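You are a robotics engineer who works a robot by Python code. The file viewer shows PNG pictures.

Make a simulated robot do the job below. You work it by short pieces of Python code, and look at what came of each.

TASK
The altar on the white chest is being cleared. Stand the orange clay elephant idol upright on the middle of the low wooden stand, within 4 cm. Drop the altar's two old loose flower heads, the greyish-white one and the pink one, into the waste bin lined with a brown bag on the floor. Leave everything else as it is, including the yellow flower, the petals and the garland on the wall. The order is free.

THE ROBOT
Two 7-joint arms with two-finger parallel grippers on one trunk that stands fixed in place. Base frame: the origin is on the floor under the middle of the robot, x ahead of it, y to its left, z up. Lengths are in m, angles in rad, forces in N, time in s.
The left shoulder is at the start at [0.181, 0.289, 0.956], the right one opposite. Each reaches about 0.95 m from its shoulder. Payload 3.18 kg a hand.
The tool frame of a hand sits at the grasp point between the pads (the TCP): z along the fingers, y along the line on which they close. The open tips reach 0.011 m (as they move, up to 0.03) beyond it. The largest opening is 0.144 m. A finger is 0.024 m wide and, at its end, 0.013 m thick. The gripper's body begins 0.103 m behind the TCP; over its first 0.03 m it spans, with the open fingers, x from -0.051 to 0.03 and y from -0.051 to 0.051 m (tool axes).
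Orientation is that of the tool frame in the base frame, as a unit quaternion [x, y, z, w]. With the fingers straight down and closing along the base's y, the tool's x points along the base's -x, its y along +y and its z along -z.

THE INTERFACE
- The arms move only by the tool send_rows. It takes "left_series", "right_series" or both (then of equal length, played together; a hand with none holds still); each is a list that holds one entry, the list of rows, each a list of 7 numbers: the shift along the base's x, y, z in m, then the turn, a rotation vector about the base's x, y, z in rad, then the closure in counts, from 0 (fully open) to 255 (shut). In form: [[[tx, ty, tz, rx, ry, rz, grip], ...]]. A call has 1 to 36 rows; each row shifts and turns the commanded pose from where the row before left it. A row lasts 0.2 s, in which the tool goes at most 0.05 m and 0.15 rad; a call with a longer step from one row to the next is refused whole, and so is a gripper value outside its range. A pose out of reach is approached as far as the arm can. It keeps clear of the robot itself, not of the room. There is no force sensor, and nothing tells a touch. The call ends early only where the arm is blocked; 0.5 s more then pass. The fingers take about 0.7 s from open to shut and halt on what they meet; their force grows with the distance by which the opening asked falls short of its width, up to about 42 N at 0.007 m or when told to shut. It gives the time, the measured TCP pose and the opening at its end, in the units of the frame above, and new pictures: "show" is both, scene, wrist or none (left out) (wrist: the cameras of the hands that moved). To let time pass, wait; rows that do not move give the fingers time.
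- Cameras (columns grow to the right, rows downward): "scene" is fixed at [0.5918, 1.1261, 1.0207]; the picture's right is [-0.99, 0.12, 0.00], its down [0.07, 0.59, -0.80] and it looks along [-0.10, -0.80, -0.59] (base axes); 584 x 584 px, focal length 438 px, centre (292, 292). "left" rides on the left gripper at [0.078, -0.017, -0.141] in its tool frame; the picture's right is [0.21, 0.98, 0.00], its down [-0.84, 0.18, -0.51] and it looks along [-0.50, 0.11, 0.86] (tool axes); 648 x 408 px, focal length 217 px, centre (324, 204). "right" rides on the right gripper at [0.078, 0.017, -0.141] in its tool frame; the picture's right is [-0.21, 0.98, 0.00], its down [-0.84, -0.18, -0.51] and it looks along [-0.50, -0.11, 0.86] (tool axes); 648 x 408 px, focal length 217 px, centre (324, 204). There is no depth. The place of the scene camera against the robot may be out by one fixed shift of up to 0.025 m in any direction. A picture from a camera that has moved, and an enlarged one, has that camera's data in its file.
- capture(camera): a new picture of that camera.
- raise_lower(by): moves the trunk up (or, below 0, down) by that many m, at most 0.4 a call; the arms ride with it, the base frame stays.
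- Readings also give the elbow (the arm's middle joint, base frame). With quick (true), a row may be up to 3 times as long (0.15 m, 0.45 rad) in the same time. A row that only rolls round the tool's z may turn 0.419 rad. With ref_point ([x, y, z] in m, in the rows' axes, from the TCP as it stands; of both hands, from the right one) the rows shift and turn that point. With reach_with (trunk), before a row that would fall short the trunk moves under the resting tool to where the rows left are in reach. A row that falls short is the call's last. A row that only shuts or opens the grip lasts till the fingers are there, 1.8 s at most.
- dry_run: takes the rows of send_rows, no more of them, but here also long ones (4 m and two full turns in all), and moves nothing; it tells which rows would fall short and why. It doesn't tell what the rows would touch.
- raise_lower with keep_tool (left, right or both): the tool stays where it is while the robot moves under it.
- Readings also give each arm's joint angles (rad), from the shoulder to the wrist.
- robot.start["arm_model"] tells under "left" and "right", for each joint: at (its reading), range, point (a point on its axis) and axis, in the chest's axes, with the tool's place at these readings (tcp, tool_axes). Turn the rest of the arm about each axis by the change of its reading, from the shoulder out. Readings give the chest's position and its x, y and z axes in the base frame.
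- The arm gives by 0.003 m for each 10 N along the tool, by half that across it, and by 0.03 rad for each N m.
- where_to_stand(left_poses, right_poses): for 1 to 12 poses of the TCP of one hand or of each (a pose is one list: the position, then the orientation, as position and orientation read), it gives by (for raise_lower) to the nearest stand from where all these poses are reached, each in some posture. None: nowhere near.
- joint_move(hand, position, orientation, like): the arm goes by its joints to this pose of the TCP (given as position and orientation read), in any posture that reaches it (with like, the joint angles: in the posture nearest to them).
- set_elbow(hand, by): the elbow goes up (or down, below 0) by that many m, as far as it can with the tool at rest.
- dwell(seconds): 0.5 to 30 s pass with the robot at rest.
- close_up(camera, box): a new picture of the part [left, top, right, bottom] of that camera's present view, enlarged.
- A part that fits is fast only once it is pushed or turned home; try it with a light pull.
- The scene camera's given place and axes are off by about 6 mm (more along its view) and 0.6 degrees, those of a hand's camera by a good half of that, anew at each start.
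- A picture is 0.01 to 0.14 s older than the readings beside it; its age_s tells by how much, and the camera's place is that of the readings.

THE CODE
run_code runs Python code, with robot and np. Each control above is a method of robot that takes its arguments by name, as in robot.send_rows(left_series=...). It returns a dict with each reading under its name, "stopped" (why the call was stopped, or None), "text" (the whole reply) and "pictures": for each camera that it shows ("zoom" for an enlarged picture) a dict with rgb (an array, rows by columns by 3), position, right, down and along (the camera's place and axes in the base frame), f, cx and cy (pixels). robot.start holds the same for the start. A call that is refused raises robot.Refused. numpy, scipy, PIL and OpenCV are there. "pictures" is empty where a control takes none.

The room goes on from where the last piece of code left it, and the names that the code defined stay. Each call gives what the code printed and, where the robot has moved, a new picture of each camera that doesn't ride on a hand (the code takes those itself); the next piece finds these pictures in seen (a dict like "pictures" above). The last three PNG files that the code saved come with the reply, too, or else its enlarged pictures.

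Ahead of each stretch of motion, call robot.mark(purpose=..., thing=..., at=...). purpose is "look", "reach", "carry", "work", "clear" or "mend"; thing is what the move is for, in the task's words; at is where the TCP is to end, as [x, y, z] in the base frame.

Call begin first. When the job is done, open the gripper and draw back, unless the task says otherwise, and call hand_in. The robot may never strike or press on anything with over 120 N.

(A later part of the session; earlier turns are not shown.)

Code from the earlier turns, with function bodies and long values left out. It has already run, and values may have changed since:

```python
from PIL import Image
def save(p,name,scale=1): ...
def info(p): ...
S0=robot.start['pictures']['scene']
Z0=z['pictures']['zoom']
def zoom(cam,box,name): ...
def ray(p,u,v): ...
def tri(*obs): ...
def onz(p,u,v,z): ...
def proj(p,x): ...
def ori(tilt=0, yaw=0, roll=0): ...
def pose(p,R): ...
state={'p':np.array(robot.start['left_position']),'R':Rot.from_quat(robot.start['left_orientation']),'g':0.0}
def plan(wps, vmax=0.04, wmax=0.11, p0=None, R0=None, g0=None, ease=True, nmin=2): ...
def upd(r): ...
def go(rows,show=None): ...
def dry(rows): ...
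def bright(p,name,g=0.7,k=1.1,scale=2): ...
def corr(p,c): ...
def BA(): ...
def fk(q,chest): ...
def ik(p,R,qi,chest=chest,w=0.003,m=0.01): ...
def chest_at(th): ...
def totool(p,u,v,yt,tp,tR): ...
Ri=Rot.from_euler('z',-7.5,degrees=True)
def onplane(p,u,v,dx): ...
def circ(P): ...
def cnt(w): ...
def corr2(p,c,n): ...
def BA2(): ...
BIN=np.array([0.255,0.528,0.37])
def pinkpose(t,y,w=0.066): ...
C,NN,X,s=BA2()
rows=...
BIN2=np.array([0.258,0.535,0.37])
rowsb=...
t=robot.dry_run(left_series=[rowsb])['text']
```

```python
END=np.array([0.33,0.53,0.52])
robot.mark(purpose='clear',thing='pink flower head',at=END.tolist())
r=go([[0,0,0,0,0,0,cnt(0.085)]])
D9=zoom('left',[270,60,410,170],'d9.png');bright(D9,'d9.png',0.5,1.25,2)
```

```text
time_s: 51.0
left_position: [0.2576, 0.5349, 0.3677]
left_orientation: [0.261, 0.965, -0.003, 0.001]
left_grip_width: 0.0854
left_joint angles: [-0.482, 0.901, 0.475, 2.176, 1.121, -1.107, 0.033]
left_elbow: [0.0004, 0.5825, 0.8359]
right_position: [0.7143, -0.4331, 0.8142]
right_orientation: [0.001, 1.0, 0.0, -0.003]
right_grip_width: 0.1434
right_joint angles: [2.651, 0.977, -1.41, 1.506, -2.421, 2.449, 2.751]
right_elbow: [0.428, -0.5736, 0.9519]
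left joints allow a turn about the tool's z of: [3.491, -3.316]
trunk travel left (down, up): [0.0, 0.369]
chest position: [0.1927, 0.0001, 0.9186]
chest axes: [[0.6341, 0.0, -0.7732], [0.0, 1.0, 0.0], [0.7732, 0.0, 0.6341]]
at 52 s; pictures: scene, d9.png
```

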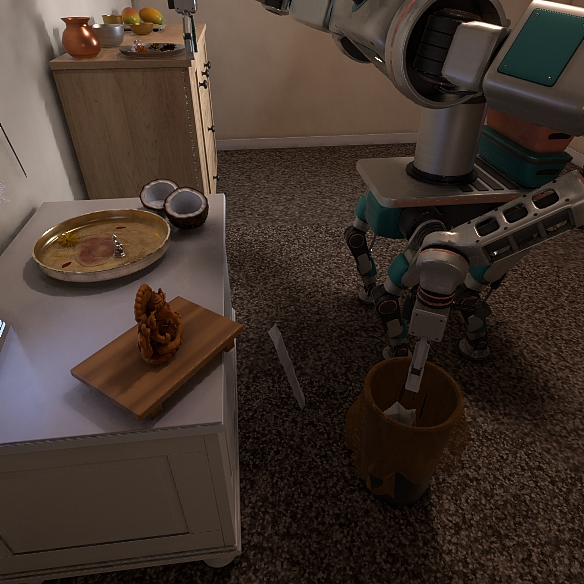

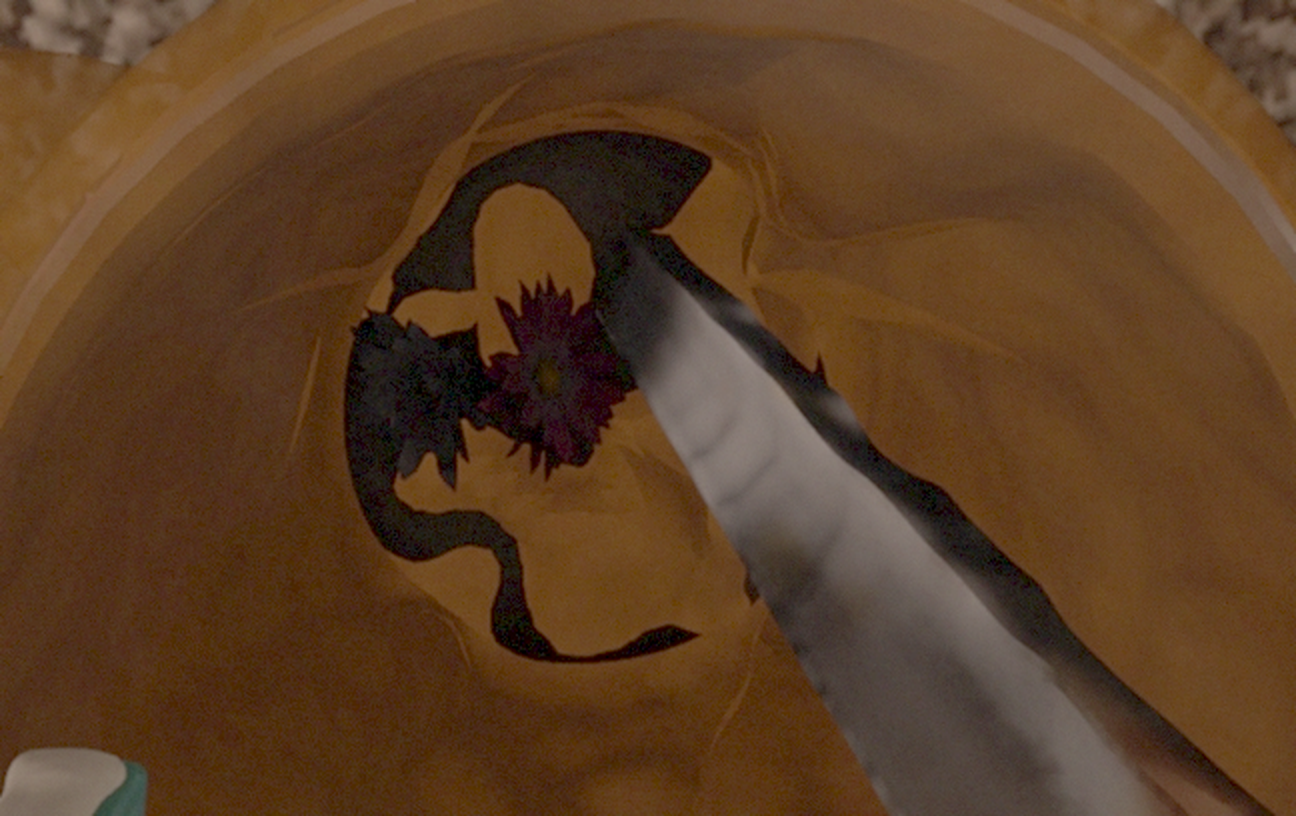

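```python
END=np.array([0.35,0.53,0.52])
robot.mark(purpose='clear',thing='pink flower head',at=END.tolist())
rows=plan([((0.28,0.534,0.44),state['R'],state['g']-20),(END,state['R'],0)],vmax=0.045)
t=robot.dry_run(left_series=[rows])['text'];print(t)
if 'every row' in t: r=go(rows)
F1=zoom('scene',[60,260,260,460],'f1.png');F1['cam']='s';f1=corr(F1,C)
SC=np.mean([X[k] for k in ('c1','c2','c3','c4')],axis=0)
from PIL import ImageDraw
a=np.asarray(F1['rgb']).astype(float);im=Image.fromarray(np.clip(255*(a/255)**0.65*1.15,0,255).astype(np.uint8)).resize((1168,1168),Image.LANCZOS);dr=ImageDraw.Draw(im)
u,v=proj(f1,SC)*2;dr.ellipse([u-5,v-5,u+5,v+5],fill=(0,255,0))
dr.line([tuple(proj(f1,SC+Ri.apply([0.03*np.cos(a_),0.047*np.sin(a_),0]))*2) for a_ in np.linspace(0,2*np.pi,50)],fill=(0,255,255))
im.save('f1.png')
F2=robot.capture(camera='scene')['pictures']['scene']
Image.fromarray(np.hstack([np.asarray(S0['rgb']),np.asarray(F2['rgb'])]).astype(np.uint8)).save('cmp.png')
F3=zoom('scene',[25,160,205,300],'f3.png')
Image.fromarray(np.hstack([np.asarray(Z0['rgb']),np.asarray(F3['rgb'])]).astype(np.uint8)).save('f3.png')
print(SC)
```

```text
every row is in reach
time_s: 54.0
left_position: [0.351, 0.5277, 0.5212]
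left_orientation: [0.26, 0.966, -0.001, 0.0]
left_grip_width: 0.144
left_joint angles: [-0.672, 1.059, 1.019, 2.389, 1.6, -1.482, 0.283]
left_elbow: [0.0467, 0.6194, 0.8886]
right_position: [0.7143, -0.4331, 0.814]
right_orientation: [0.001, 1.0, 0.0, -0.003]
right_grip_width: 0.1434
right_joint angles: [2.601, 0.976, -1.407, 1.503, -2.412, 2.423, 2.766]
right_elbow: [0.4254, -0.5726, 0.9596]
left joints allow a turn about the tool's z of: [3.316, -2.618]
trunk travel left (down, up): [0.0, 0.369]
chest position: [0.1874, -0.0006, 0.9284]
chest axes: [[0.6574, 0.0, -0.7535], [0.0, 1.0, 0.0], [0.7535, 0.0, 0.6574]]
[0.7279 0.6153 0.5451]
at 54 s; pictures: scene, f1.png, cmp.png, f3.png
```

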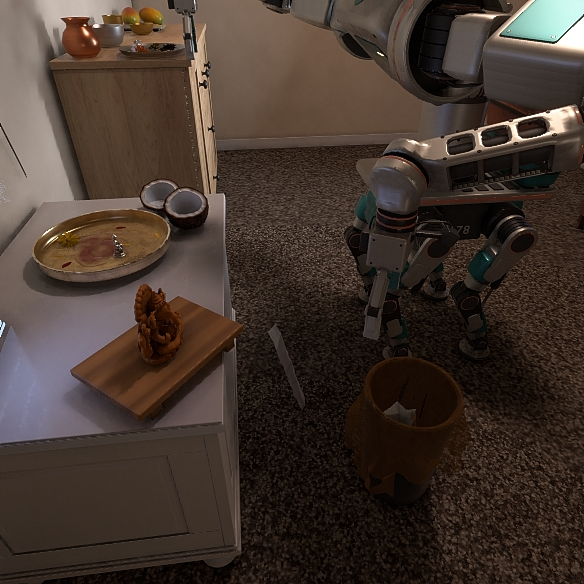

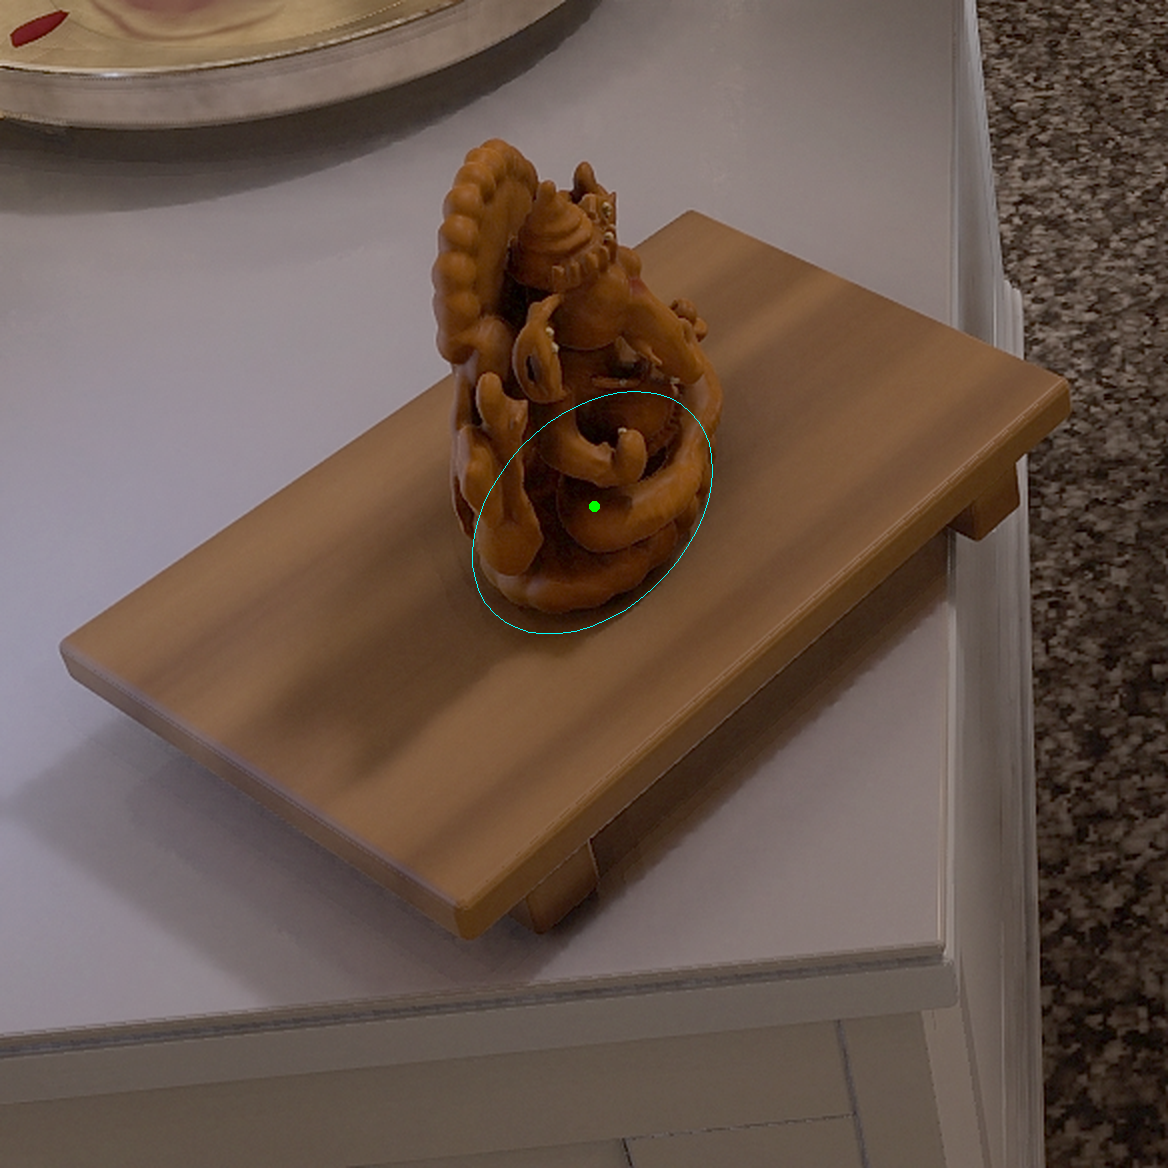

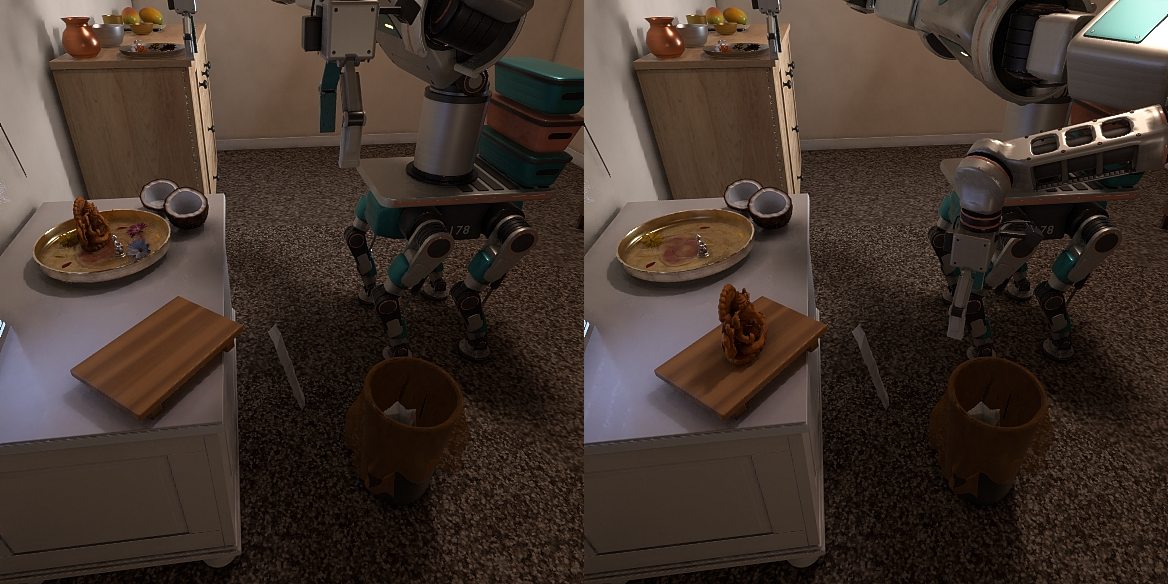

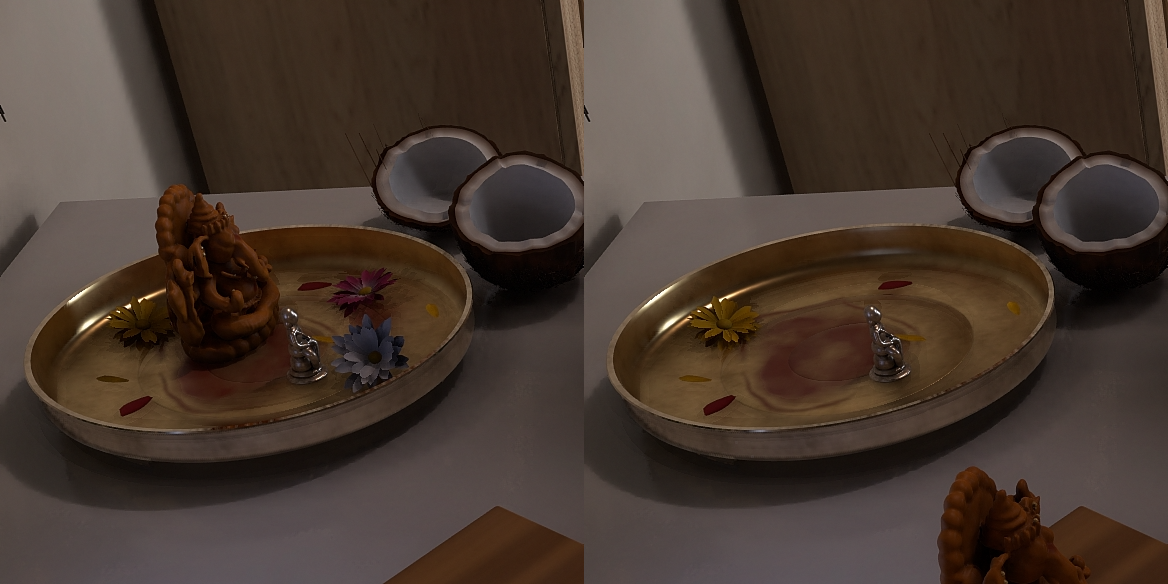

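Request:
hand_in()

```text
Handed in.
```

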